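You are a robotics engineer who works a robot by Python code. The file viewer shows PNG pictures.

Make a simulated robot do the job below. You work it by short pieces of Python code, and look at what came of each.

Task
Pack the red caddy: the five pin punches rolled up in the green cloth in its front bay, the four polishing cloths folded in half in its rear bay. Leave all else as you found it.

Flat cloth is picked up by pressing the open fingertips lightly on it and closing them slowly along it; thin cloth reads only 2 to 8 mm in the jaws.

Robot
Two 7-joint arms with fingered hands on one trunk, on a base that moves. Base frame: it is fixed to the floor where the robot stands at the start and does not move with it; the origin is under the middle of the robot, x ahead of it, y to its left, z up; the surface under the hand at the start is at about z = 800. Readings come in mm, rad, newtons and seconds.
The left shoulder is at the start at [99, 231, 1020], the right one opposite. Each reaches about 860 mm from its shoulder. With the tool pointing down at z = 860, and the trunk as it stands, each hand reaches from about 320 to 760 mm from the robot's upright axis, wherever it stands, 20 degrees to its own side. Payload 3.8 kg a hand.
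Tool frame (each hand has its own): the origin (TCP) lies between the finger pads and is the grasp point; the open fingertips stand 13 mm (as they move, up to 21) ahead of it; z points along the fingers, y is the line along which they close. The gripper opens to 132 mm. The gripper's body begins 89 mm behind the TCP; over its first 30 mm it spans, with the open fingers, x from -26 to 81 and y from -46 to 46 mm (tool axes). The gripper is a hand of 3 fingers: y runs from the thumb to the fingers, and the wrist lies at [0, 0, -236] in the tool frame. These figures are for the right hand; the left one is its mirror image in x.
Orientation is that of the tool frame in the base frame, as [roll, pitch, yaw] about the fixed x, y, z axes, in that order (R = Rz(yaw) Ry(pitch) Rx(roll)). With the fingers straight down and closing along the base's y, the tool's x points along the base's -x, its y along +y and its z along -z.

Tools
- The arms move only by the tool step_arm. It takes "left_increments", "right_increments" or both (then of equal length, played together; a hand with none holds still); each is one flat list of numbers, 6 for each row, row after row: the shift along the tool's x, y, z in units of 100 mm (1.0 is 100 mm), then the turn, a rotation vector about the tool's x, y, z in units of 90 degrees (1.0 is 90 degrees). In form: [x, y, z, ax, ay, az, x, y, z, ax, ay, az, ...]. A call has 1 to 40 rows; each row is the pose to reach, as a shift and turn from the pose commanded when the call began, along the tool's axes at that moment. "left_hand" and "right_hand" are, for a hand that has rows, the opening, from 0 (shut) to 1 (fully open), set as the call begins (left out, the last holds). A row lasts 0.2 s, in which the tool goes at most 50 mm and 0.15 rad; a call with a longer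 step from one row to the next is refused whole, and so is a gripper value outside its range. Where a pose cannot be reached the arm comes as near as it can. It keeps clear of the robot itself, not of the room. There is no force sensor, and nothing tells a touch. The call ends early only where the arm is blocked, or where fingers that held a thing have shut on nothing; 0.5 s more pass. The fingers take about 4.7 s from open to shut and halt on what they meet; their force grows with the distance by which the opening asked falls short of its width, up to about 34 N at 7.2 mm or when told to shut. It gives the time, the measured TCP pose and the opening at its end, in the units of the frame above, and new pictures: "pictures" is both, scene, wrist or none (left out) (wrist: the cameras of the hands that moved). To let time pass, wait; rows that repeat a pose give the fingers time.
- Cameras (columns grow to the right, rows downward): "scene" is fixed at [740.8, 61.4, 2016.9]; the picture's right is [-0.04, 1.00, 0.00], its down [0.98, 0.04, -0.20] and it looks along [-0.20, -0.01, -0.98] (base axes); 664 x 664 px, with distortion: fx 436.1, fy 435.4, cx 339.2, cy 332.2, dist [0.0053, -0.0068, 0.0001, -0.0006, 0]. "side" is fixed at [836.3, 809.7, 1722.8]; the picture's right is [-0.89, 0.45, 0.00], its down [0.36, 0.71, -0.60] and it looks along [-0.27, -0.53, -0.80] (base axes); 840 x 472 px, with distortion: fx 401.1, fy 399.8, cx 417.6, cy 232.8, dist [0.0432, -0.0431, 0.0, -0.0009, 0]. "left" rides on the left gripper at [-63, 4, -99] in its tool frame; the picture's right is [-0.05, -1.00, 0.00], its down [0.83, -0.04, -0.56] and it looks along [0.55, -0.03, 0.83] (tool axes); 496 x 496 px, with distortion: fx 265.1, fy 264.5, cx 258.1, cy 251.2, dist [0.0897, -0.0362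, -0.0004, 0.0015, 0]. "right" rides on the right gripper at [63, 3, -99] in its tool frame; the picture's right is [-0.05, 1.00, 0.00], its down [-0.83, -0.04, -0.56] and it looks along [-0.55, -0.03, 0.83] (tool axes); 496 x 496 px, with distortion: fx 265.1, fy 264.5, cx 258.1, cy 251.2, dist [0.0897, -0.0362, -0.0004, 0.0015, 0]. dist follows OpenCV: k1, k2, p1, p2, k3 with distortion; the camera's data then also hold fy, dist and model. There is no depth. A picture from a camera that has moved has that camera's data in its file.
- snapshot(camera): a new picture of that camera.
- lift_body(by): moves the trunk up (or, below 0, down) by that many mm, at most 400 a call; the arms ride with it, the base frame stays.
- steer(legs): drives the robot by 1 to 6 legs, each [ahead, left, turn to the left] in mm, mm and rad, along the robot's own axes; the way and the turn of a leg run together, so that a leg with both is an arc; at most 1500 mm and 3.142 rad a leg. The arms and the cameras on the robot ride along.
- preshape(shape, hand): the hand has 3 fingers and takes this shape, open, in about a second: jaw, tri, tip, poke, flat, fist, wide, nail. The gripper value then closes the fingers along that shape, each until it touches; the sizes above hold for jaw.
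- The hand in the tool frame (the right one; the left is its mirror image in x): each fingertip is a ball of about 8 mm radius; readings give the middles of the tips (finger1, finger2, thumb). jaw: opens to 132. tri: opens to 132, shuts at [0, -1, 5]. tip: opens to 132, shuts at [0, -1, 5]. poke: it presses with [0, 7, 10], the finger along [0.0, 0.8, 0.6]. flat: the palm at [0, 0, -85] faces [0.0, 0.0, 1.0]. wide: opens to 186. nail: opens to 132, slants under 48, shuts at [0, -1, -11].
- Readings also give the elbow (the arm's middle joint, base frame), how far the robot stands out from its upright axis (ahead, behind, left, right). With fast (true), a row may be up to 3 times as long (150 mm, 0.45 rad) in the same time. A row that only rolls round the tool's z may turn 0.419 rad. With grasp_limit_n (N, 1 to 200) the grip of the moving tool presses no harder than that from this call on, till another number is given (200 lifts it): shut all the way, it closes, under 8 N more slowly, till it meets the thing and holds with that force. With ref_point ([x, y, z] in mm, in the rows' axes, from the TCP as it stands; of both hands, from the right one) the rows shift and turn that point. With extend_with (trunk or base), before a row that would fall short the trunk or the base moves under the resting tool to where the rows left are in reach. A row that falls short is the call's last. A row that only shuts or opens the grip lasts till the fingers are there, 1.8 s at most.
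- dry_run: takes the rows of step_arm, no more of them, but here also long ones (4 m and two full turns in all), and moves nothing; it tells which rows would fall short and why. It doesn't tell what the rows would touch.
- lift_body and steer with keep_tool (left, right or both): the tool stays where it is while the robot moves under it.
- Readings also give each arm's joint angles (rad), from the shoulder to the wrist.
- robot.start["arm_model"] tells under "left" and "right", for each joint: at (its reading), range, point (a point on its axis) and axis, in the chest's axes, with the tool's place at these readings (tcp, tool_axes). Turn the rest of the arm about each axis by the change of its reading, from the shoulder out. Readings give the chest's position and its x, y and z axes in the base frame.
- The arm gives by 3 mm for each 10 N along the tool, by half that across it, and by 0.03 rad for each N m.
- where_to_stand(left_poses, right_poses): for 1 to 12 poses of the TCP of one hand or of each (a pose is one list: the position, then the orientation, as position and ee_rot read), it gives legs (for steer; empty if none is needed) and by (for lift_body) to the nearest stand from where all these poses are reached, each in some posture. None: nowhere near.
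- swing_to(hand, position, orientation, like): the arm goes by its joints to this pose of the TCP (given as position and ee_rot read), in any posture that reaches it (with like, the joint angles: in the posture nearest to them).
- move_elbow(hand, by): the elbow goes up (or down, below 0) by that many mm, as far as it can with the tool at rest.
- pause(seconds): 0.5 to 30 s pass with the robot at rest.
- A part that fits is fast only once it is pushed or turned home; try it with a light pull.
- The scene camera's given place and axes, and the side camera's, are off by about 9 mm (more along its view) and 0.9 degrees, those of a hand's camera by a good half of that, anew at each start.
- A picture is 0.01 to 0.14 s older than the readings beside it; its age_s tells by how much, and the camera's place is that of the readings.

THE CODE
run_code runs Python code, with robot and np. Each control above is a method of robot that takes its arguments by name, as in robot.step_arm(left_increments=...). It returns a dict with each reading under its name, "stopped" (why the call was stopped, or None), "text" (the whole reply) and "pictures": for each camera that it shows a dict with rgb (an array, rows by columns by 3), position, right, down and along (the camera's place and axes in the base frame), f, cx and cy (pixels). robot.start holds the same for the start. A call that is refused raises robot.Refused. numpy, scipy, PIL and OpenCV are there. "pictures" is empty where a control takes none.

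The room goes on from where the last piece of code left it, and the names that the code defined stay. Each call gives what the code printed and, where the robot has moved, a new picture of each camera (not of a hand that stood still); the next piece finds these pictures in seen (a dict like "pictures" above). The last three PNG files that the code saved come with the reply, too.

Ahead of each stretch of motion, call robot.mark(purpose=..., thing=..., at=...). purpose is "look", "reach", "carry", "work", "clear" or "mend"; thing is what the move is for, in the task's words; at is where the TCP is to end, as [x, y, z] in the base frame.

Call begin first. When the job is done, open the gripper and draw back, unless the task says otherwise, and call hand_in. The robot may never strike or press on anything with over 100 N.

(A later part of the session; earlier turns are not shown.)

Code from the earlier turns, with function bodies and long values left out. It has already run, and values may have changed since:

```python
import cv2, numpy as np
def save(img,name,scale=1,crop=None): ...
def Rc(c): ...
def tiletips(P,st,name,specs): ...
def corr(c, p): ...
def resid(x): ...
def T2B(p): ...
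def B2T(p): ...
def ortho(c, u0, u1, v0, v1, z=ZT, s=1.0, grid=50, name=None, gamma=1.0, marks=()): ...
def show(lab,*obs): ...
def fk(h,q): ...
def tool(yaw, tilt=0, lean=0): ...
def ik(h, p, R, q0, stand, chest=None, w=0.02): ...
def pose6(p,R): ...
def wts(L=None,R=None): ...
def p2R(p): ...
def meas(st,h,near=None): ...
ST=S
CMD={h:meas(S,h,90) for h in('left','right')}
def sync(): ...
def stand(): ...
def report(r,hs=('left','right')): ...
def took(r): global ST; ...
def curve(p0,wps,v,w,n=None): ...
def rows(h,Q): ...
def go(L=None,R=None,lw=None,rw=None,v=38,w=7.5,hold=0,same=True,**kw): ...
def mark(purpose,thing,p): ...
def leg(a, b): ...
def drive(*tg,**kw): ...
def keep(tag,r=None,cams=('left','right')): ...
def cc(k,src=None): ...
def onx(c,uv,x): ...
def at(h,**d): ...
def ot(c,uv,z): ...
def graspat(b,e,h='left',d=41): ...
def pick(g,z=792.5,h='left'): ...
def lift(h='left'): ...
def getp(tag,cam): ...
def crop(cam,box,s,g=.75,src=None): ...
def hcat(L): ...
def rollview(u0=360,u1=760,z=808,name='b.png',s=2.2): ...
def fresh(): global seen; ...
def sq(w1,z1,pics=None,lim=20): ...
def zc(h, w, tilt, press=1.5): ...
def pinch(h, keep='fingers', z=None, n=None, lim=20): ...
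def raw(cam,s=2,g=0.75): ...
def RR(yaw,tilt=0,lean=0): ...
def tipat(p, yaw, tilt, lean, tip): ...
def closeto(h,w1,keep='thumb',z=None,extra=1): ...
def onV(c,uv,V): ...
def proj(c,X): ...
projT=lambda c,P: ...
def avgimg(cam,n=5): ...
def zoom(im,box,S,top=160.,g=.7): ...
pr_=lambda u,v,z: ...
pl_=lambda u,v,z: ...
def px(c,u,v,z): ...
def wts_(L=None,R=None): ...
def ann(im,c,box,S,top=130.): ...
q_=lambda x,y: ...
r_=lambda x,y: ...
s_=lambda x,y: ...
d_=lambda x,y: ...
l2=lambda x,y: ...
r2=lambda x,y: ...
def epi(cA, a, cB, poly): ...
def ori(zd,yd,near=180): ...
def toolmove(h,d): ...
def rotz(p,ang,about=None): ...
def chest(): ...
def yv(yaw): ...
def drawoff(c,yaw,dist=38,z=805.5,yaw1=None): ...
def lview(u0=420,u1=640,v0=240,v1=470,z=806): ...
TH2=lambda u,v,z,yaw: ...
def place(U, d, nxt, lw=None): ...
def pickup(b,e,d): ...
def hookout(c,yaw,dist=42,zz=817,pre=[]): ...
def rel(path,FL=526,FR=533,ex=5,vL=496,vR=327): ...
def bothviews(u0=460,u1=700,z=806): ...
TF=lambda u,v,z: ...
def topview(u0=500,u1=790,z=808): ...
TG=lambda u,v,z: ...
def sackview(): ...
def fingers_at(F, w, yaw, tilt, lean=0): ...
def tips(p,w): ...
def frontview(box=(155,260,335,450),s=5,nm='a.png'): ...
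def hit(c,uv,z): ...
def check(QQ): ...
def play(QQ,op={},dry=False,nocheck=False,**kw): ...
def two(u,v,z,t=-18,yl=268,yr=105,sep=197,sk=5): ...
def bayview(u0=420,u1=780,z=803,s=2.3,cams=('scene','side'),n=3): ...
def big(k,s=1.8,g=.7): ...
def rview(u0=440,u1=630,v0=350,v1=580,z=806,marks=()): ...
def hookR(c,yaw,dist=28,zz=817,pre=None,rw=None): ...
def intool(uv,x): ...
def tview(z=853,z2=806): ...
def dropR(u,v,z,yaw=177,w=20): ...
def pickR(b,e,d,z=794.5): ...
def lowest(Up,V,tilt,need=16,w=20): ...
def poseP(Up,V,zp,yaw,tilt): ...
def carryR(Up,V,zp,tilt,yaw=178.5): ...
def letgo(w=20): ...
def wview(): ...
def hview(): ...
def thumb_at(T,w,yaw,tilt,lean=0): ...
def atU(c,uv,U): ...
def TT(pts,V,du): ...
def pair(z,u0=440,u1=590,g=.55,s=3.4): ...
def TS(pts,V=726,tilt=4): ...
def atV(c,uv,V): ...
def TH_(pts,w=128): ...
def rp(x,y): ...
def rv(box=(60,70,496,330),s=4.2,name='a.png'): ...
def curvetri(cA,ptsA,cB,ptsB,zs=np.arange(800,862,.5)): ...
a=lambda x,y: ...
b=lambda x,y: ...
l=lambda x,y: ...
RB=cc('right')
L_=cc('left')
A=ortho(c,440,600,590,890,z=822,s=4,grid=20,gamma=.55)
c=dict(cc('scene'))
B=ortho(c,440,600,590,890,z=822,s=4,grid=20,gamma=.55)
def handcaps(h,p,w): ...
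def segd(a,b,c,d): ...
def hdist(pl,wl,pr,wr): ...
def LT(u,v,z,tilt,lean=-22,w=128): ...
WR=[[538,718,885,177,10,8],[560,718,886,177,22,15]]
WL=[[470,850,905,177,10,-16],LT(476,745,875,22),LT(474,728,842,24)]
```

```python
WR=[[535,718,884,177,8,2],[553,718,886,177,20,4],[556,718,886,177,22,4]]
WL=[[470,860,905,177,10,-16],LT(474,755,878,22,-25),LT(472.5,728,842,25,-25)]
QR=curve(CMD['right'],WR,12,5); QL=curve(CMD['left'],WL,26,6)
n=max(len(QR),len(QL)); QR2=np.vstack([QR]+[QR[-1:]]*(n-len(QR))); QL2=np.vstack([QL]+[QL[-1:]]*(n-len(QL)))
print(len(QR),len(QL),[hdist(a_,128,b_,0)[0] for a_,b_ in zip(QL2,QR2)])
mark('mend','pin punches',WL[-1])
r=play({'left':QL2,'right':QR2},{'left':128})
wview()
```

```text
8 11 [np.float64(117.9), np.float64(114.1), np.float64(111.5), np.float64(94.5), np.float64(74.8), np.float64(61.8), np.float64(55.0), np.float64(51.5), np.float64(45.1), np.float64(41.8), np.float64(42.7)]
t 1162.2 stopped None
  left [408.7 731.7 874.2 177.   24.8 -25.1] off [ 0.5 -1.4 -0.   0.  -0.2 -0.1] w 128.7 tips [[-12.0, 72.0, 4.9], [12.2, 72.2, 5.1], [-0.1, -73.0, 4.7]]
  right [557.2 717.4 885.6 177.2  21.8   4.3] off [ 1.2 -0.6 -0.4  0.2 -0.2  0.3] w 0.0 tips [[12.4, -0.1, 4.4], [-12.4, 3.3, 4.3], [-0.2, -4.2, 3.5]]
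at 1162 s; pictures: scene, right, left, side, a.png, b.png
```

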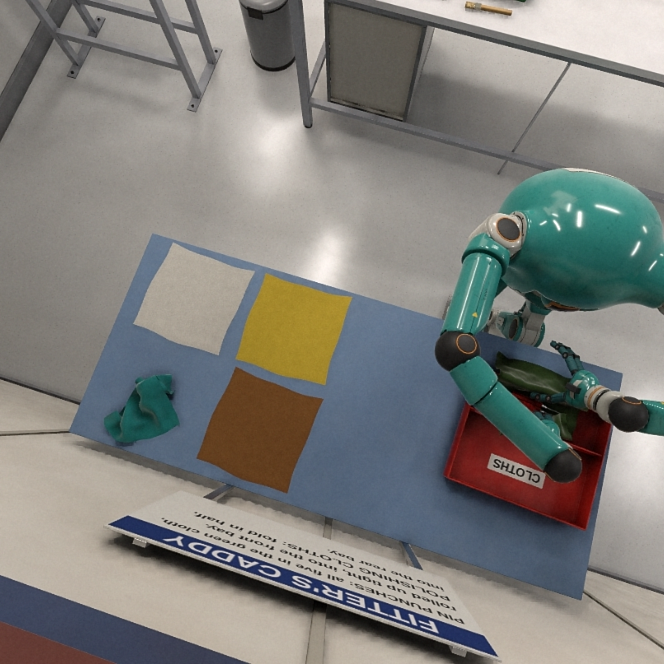

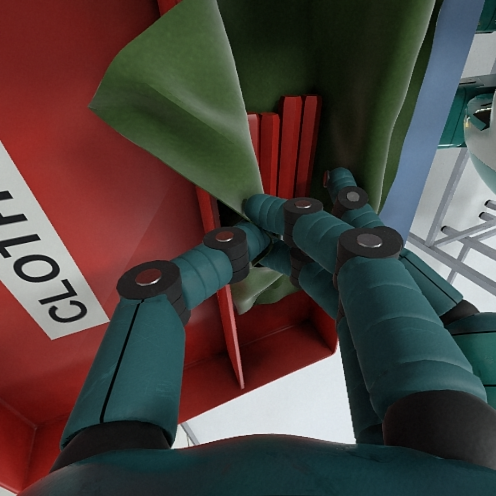

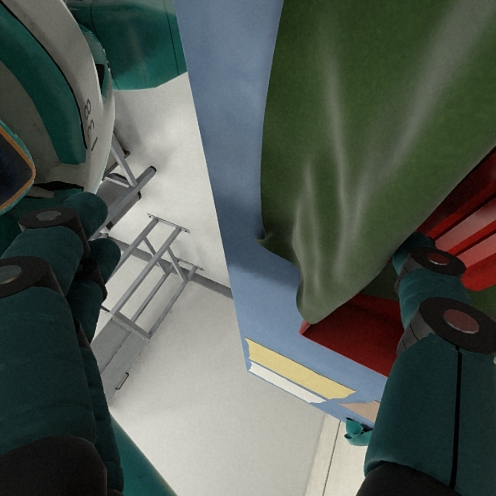

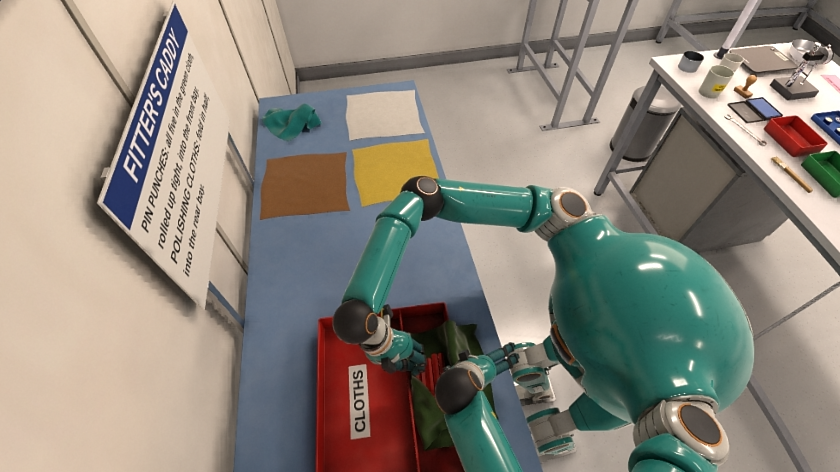

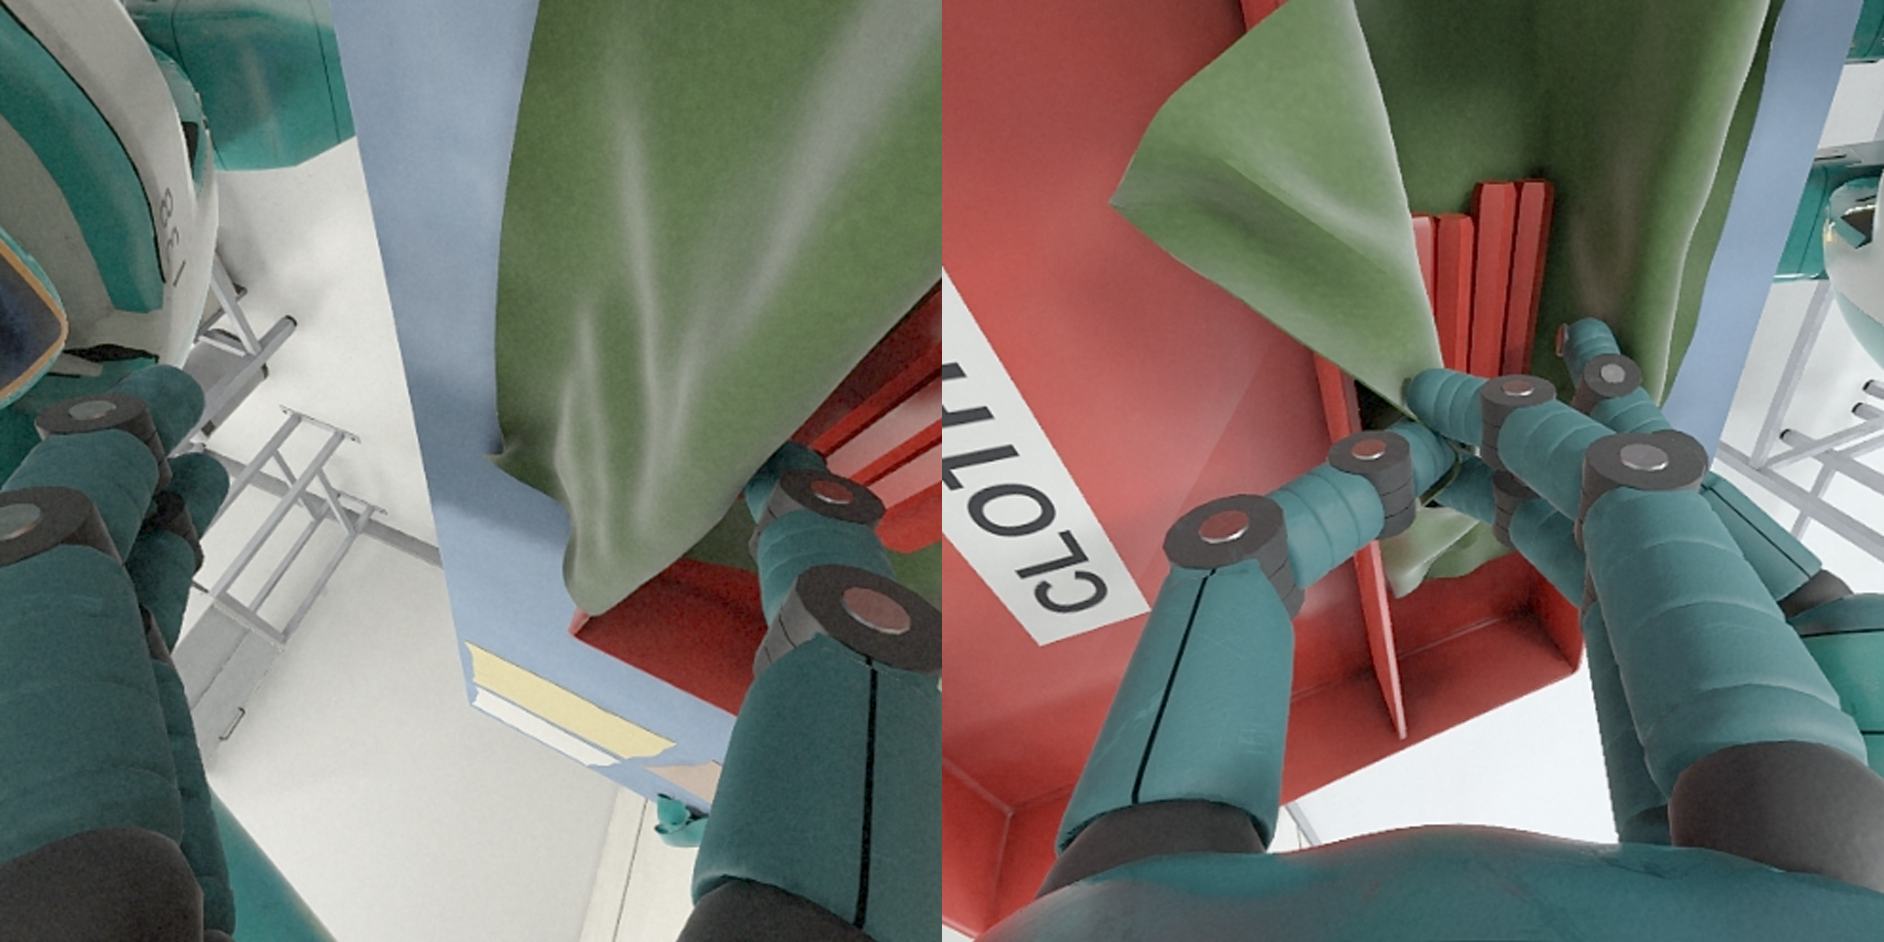

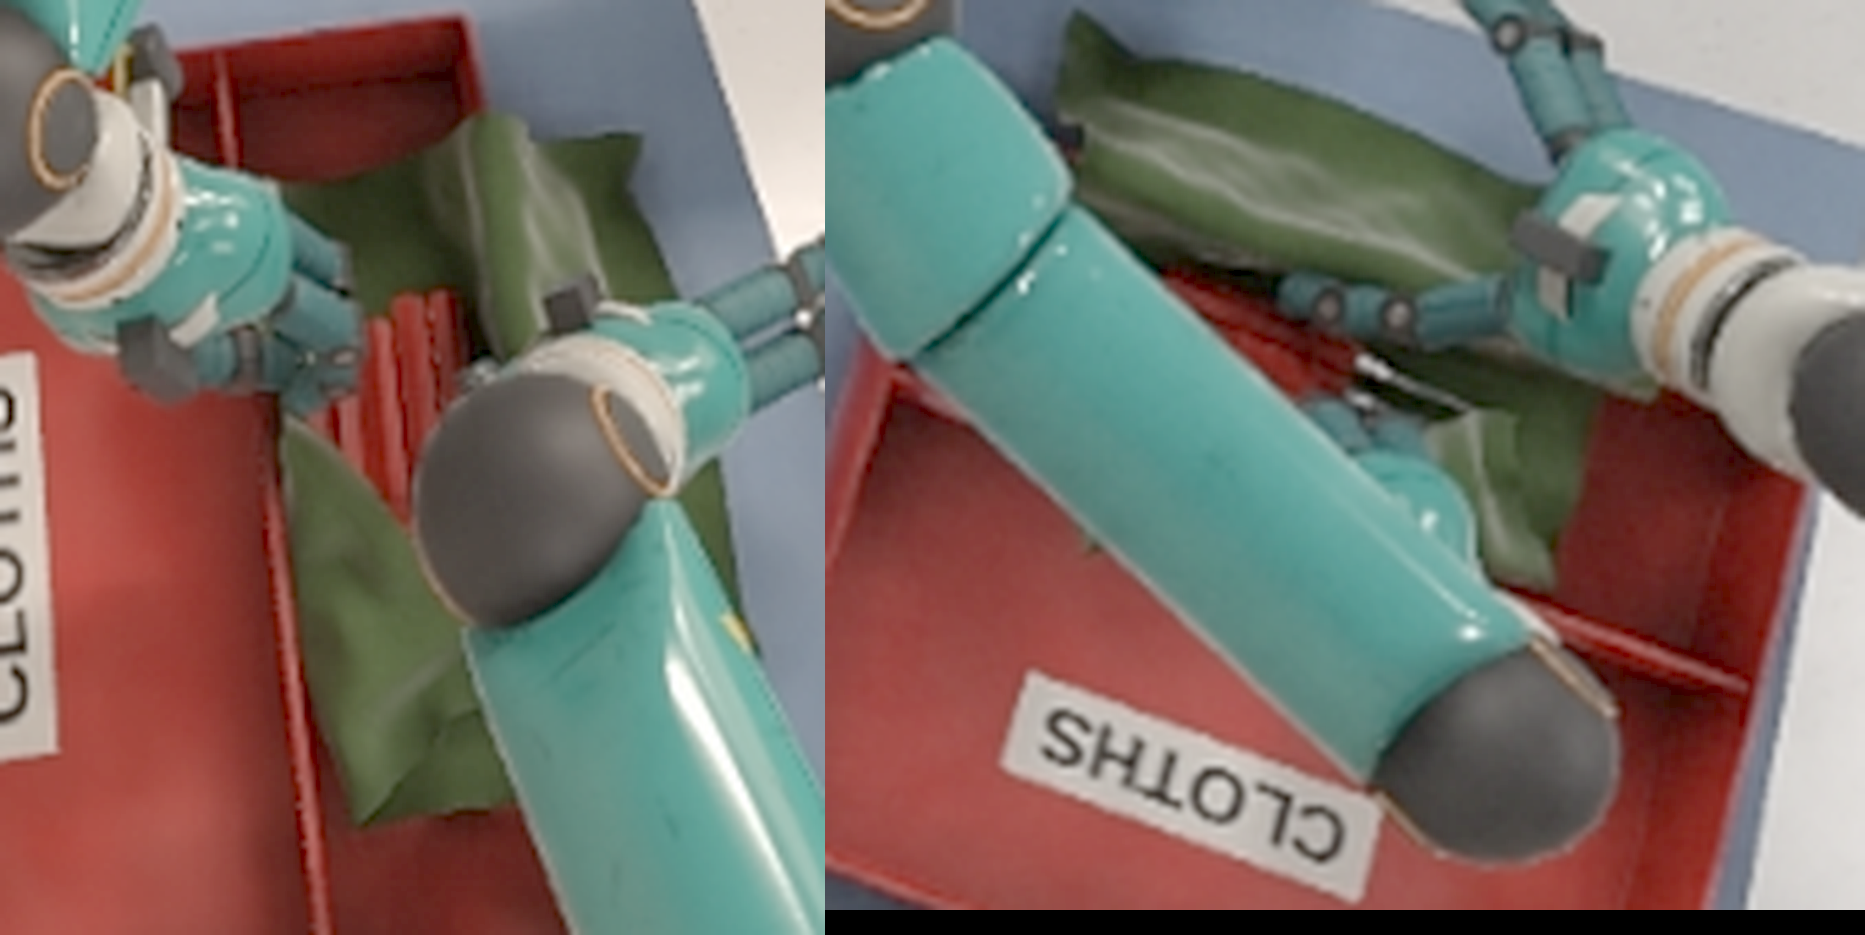

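```python
R_=cc('right'); L_=cc('left')
m=meas(ST,'left'); T=m[:3]+RR(*m[3:])@np.array(ST['left_fingertips'][2]); print('thumb told',T.round(1))
print('thumb by right cam',atV(R_,rp(1588,340),T[1]).round(1),ot(R_,rp(1588,340),T[2]))
for p in [(1537,185),(1520,360),(1497,187),(1455,218),(1422,218)]: print(ot(R_,rp(*p),816))
print('front flank',ot(R_,rp(1535,350),810))
R8=avgimg('right',4).astype(np.uint8); L8=avgimg('left',4).astype(np.uint8)
src={'right':{'rgb':R8},'left':{'rgb':L8}}
save(hcat([crop('right',(200,60,420,280),4.4,g=.55,src=src),crop('left',(316,110,496,330),4.4,g=.55,src=src)]),'a.png')
```

```text
thumb told [473.7 726.3 841.1]
thumb by right cam [479.6 726.3 838.1] [481.9 724.6 841.1]
[488.9 679.3 816. ]
[494.1 738.5 816. ]
[503.3 677.6 816. ]
[518.4 683.6 816. ]
[529.5 681.7 816. ]
front flank [483.7 739.3 810. ]
at 1162 s; pictures: a.png
```

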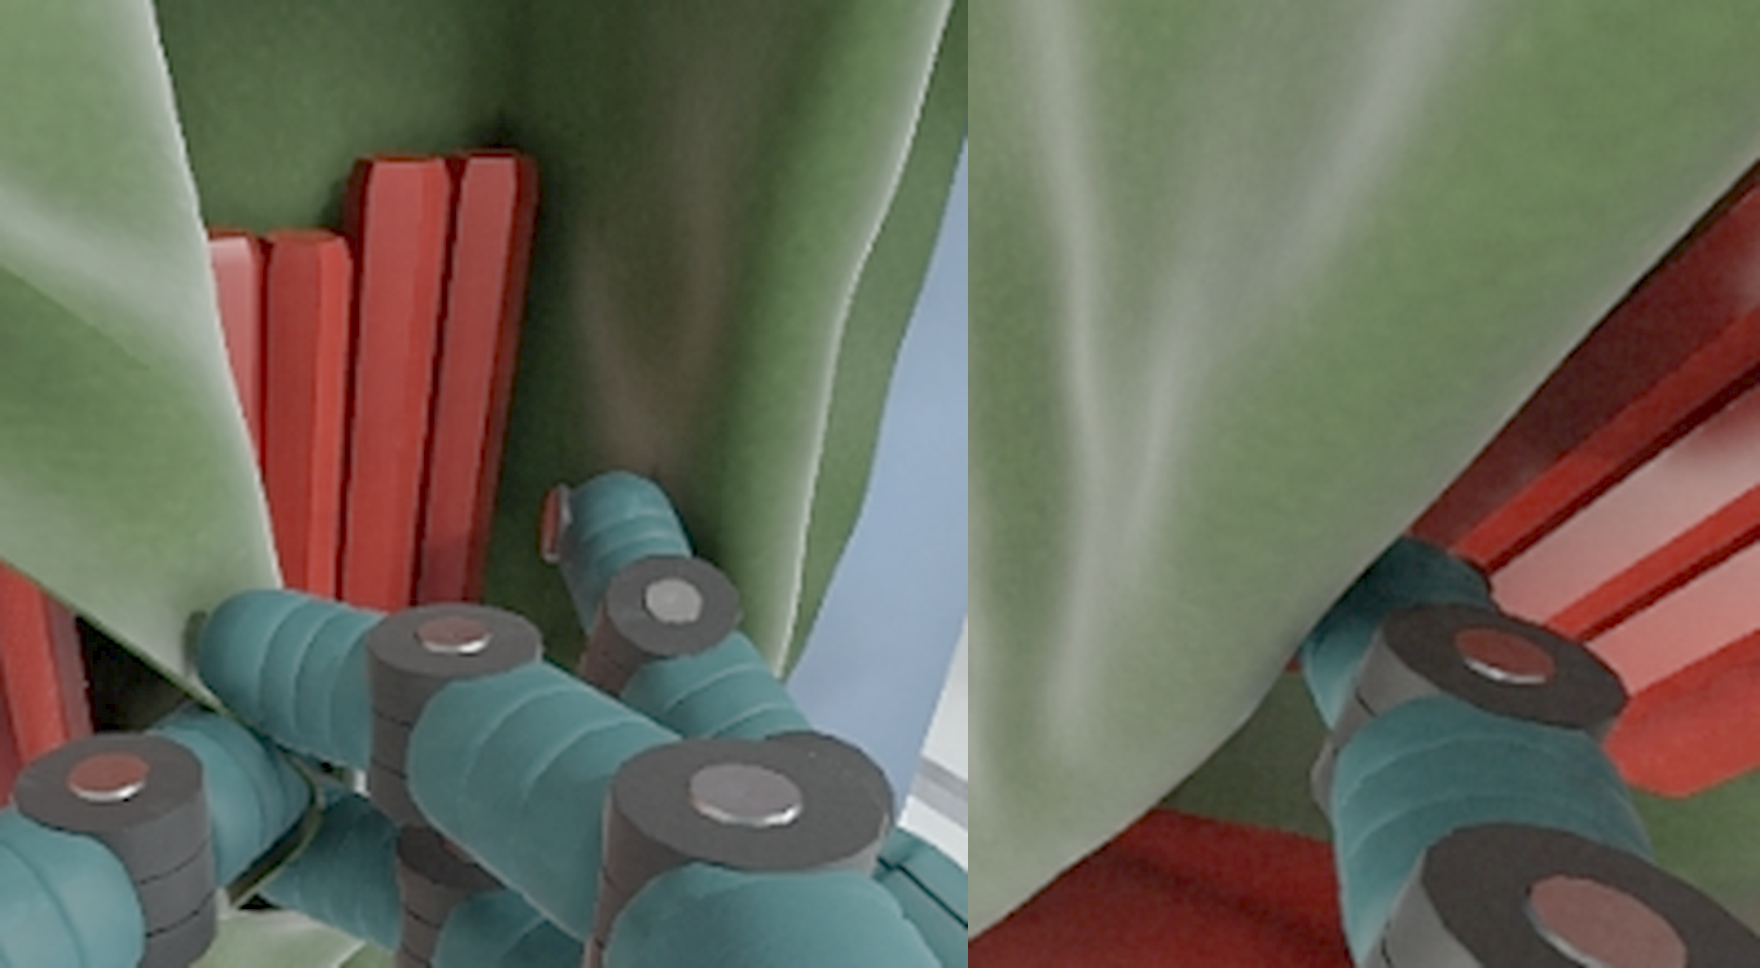

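```python
mark('mend','pin punches',LT(487,724,814,17,-25))
r=go(L=[LT(470.3,726,828,26,-25),LT(470.3,725,814,26,-25)],v=12,quiet=True)
r=go(L=[LT(488,724,813.5,18,-25)],R=[[559,718,908,177,22,4]],v=6,w=4)
def rv2():
    fresh(); R8=avgimg('right',4).astype(np.uint8); L8=avgimg('left',4).astype(np.uint8); S8=avgimg('side',4).astype(np.uint8)
    src={'right':{'rgb':R8},'left':{'rgb':L8},'side':{'rgb':S8}}
    save(hcat([crop('right',(130,20,400,330),3.4,g=.55,src=src),crop('left',(236,40,496,350),3.4,g=.55,src=src)]),'a.png')
    C8=avgimg('scene',4).astype(np.uint8); src['scene']={'rgb':C8}
    save(hcat([crop('side',(385,305,505,465),6,g=.55,src=src),crop('scene',(460,340,620,480),6.85,g=.55,src=src)]),'b.png')
rv2()
```

```text
t 1165.1 stopped None
  left [420.6 727.8 838.4 177.1  18.  -24.9] off [ 0.3 -1.3  0.7  0.1  0.   0.1] w 127.4 tips [[-12.0, 72.0, 4.9], [12.2, 72.2, 5.1], [0.1, -74.6, 3.7]]
  right [559.7 717.4 907.7 177.1  22.1   4.1] off [ 0.7 -0.6 -0.3  0.1  0.1  0.1] w 0.0 tips [[12.4, -0.1, 4.4], [-12.4, 3.3, 4.3], [-0.2, -4.2, 3.5]]
at 1167 s; pictures: scene, right, left, side, a.png, b.png
```

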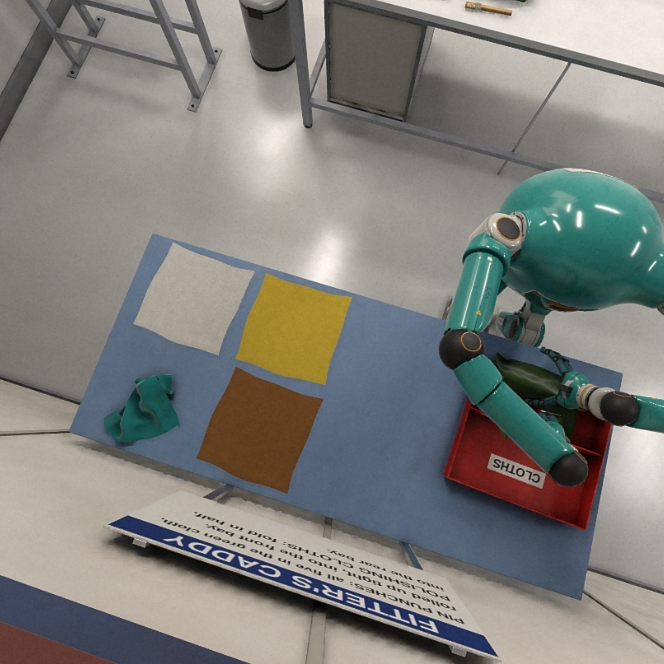

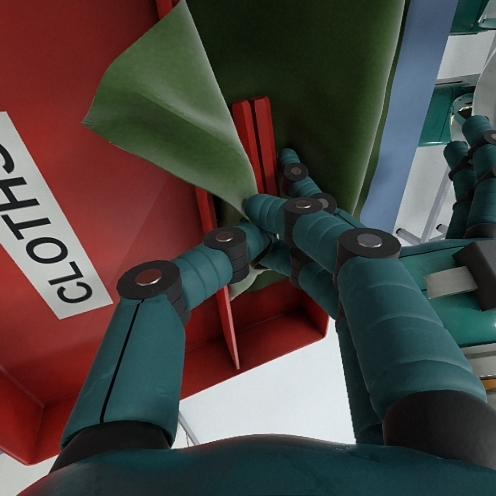

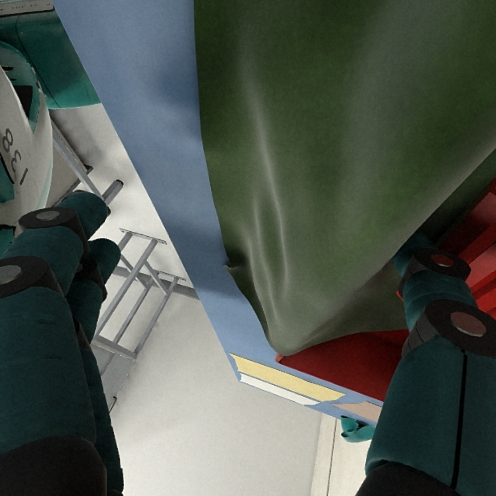

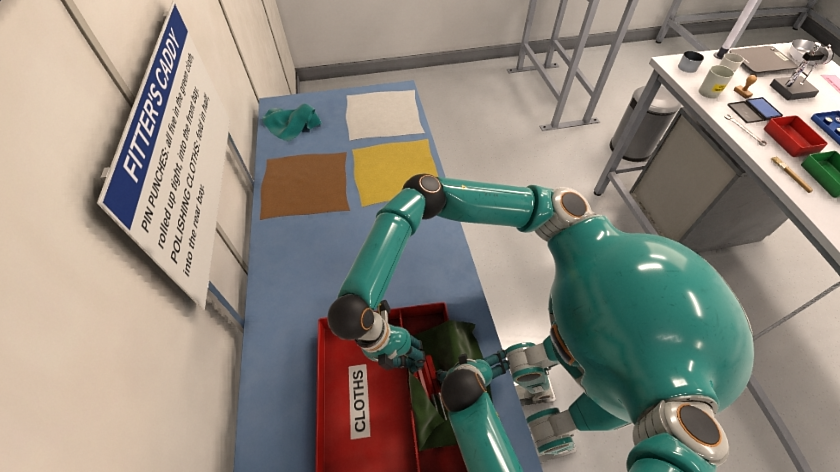

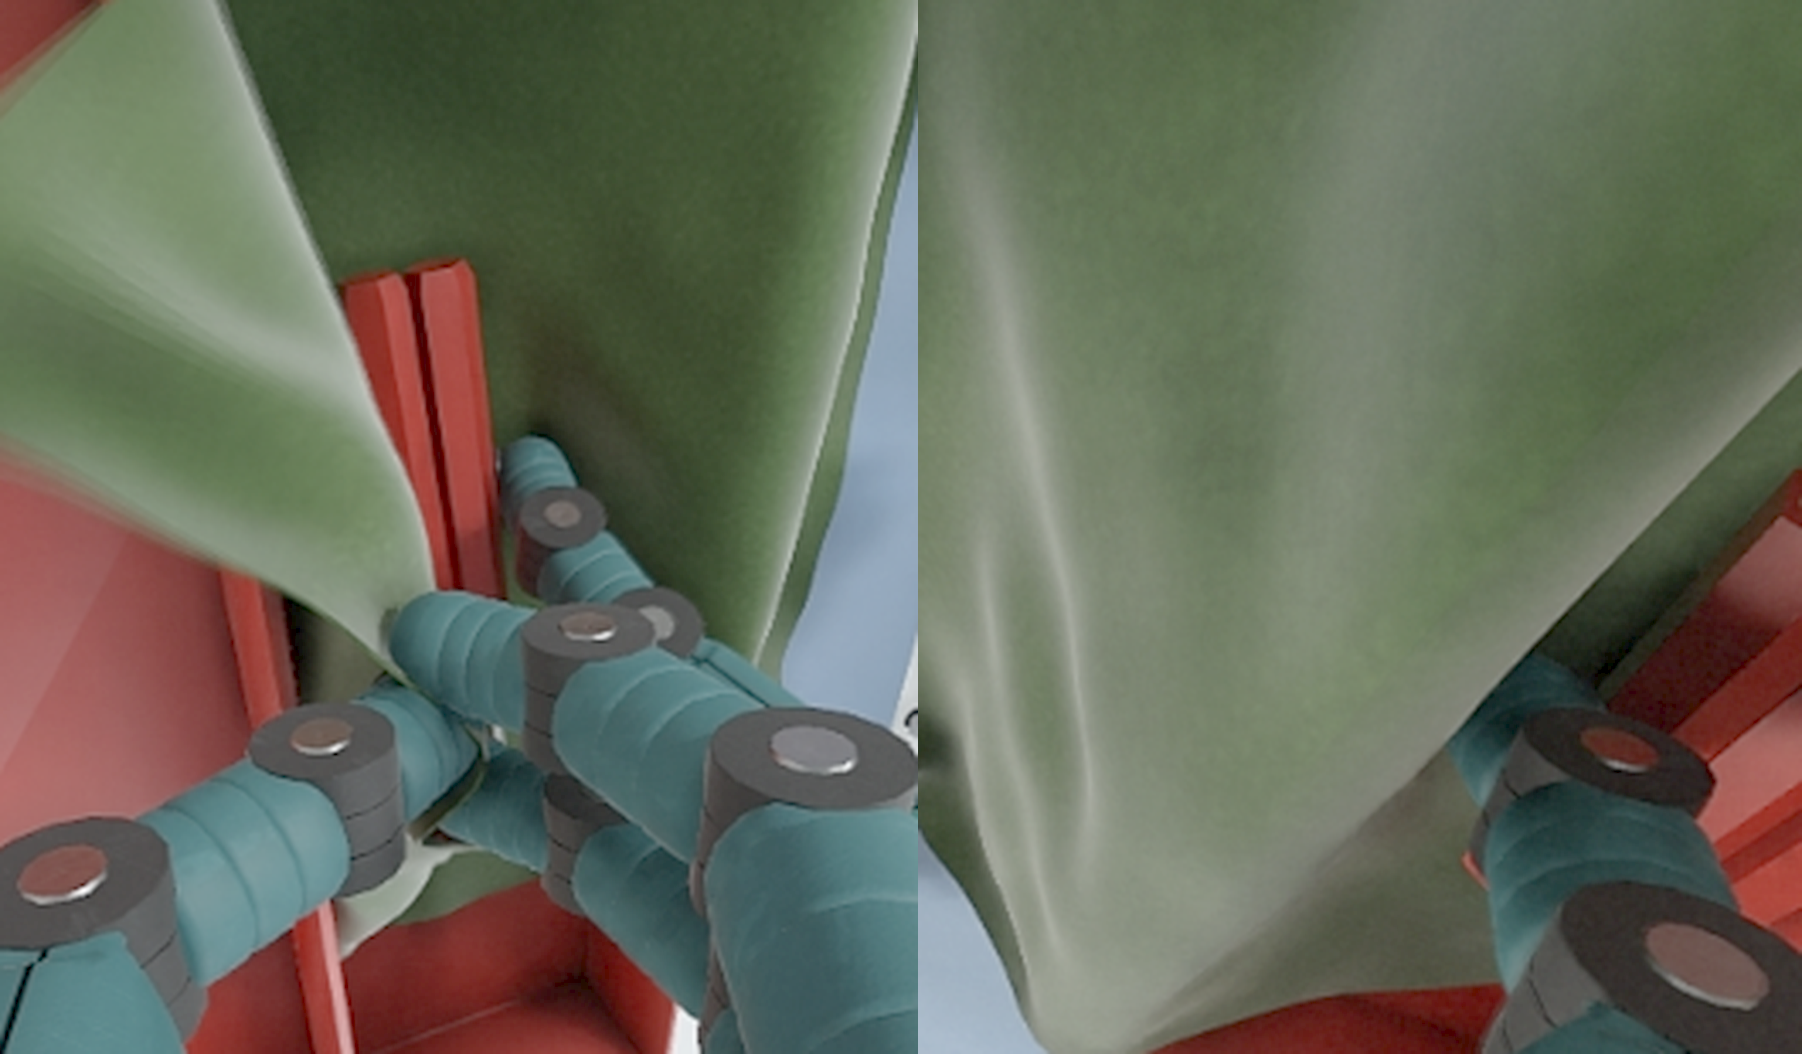

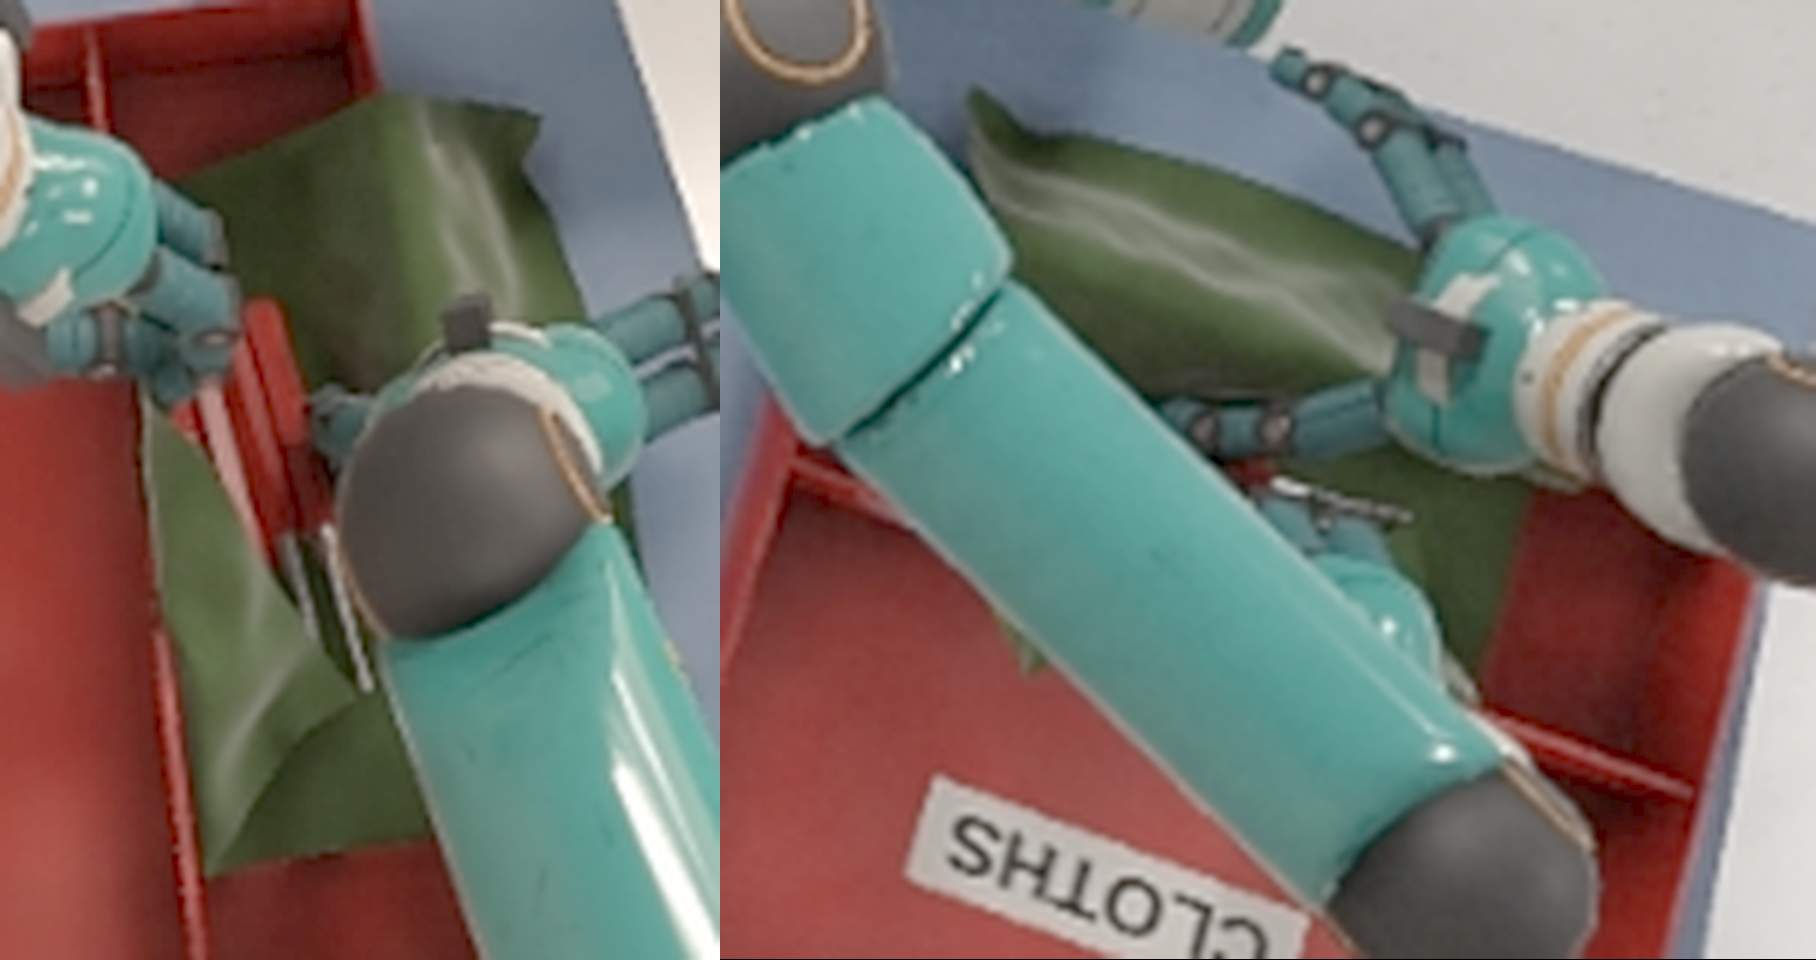

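```python
def oview(z=816,u0=400,u1=620):
    c=dict(cc('side')); c['rgb']=avgimg('side',6).astype(np.uint8); A=ortho(c,u0,u1,590,890,z=z,s=3.2,grid=20,gamma=.55)
    c=dict(cc('scene')); c['rgb']=avgimg('scene',6).astype(np.uint8); B=ortho(c,u0,u1,590,890,z=z,s=3.2,grid=20,gamma=.55)
    save(hcat([A,B]),'b.png')
fresh(); R_=cc('right'); q=lambda x,y:(130+x/3.4,20+y/3.4)
for p in [q(440,272),q(480,590),q(365,285),q(430,520)]: print(ot(R_,p,816))
m=meas(ST,'left'); T=m[:3]+RR(*m[3:])@np.array(ST['left_fingertips'][2]); print('thumb told',T.round(1),atV(R_,q(537,470),T[1]).round(1))
oview()
save(big('left',1.9,.55),'a.png')
```

```text
[517.8 678.5 816. ]
[514.3 745.4 816. ]
[533.1 678.2 816. ]
[525.2 725.3 816. ]
thumb told [490.9 722.7 813.7] [495.  722.7 810. ]
at 1167 s; pictures: b.png, a.png
```

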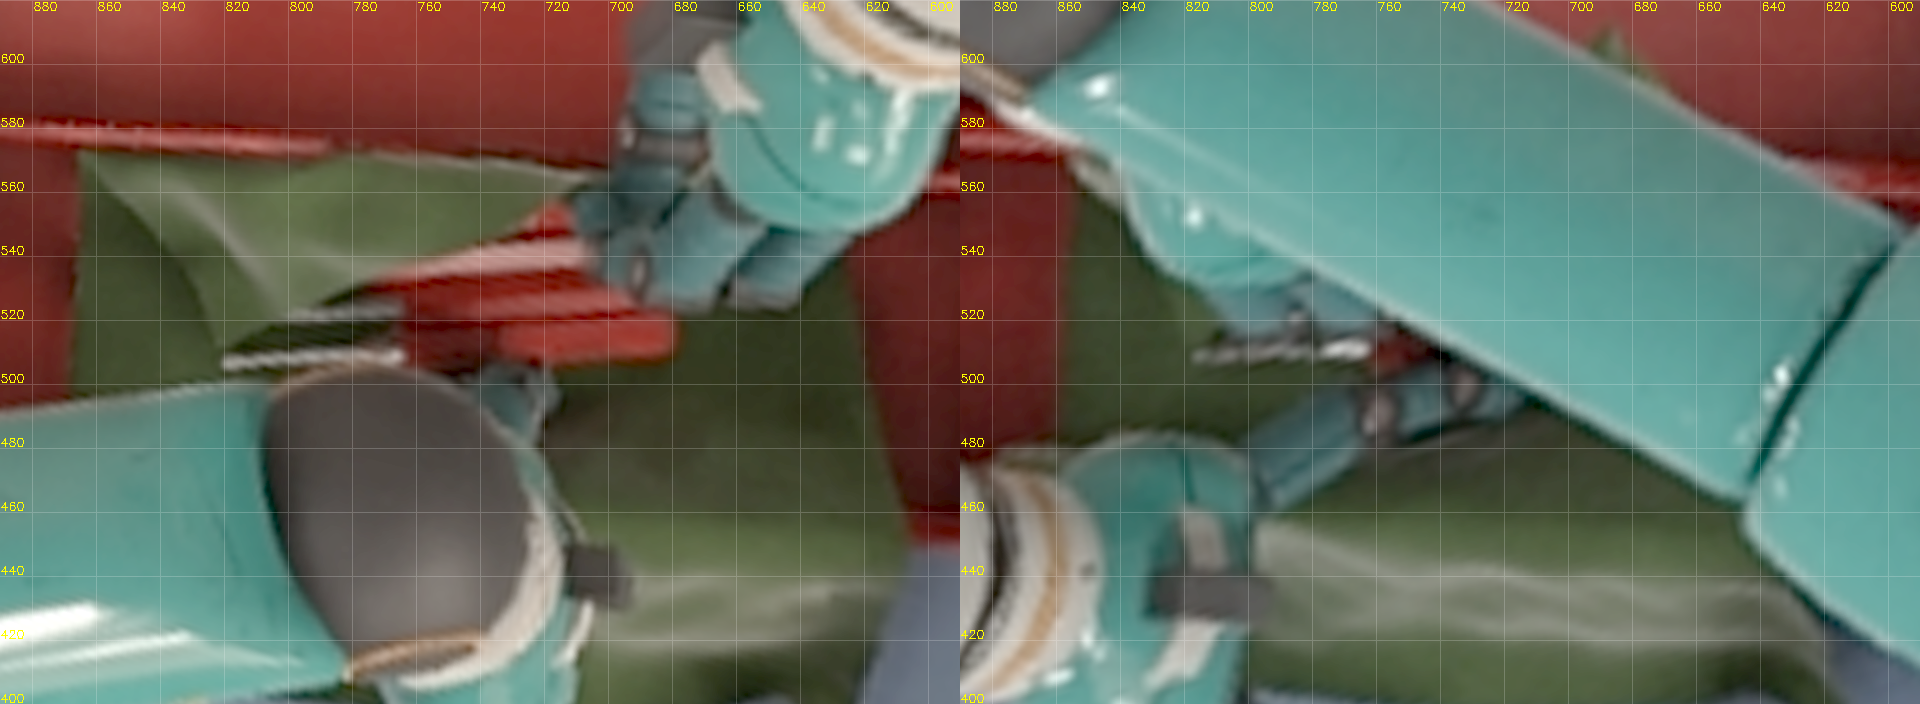

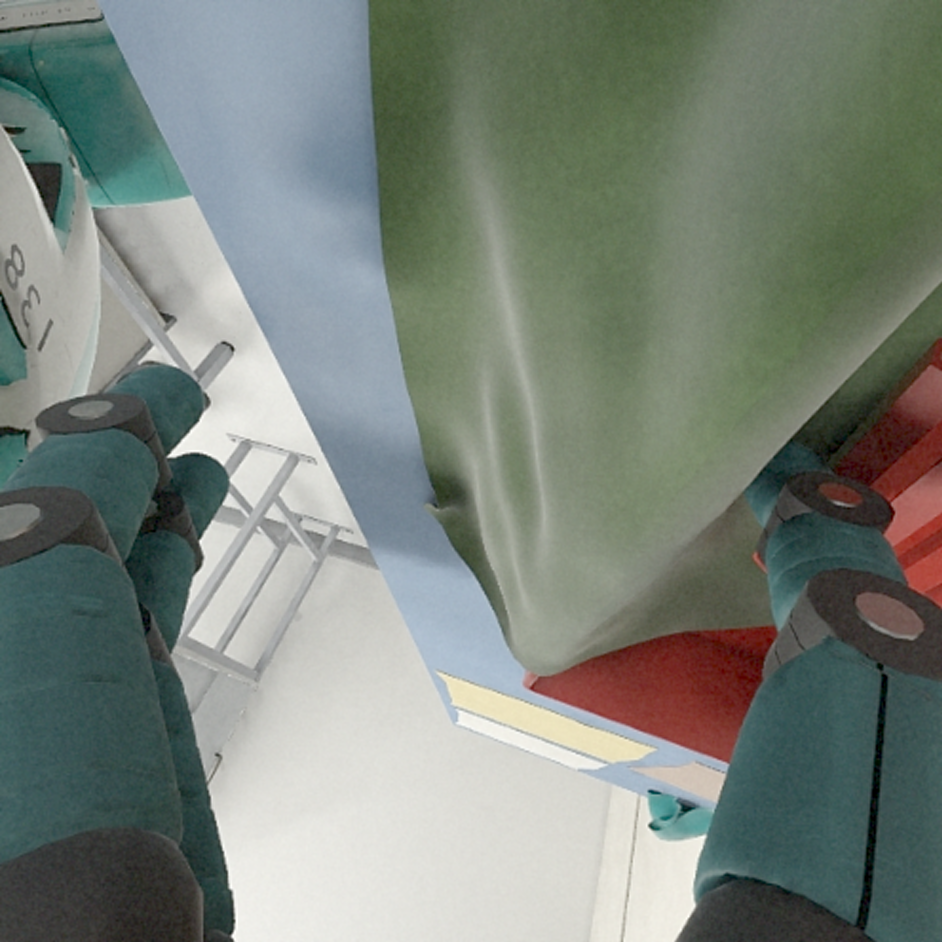

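```python
mark('mend','pin punches',LT(502,738,815,12,-25))
r=go(L=[LT(488,735,815.5,18,-25),LT(493,739,815,16,-25),LT(502,739,815,12,-25)],R=[[559,719,908.5,177,22,4],[560,721,913,177,22,4],[561,722,923,177,22,4]],v=6,w=4)
rv2(); oview()
```

```text
t 1169.1 stopped None
  left [431.3 742.9 832.5 176.9  12.5 -24.8] off [-0.8 -1.2  0.6 -0.1  0.5  0.2] w 126.8 tips [[-12.0, 72.0, 4.9], [12.2, 72.2, 5.1], [-0.6, -70.8, 5.2]]
  right [561.2 721.  922.9 177.   22.2   4.1] off [ 0.2 -1.  -0.1 -0.   0.2  0.1] w 0.0 tips [[12.4, -0.1, 4.4], [-12.4, 3.3, 4.3], [-0.2, -4.2, 3.5]]
at 1170 s; pictures: scene, right, left, side, a.png, b.png
```

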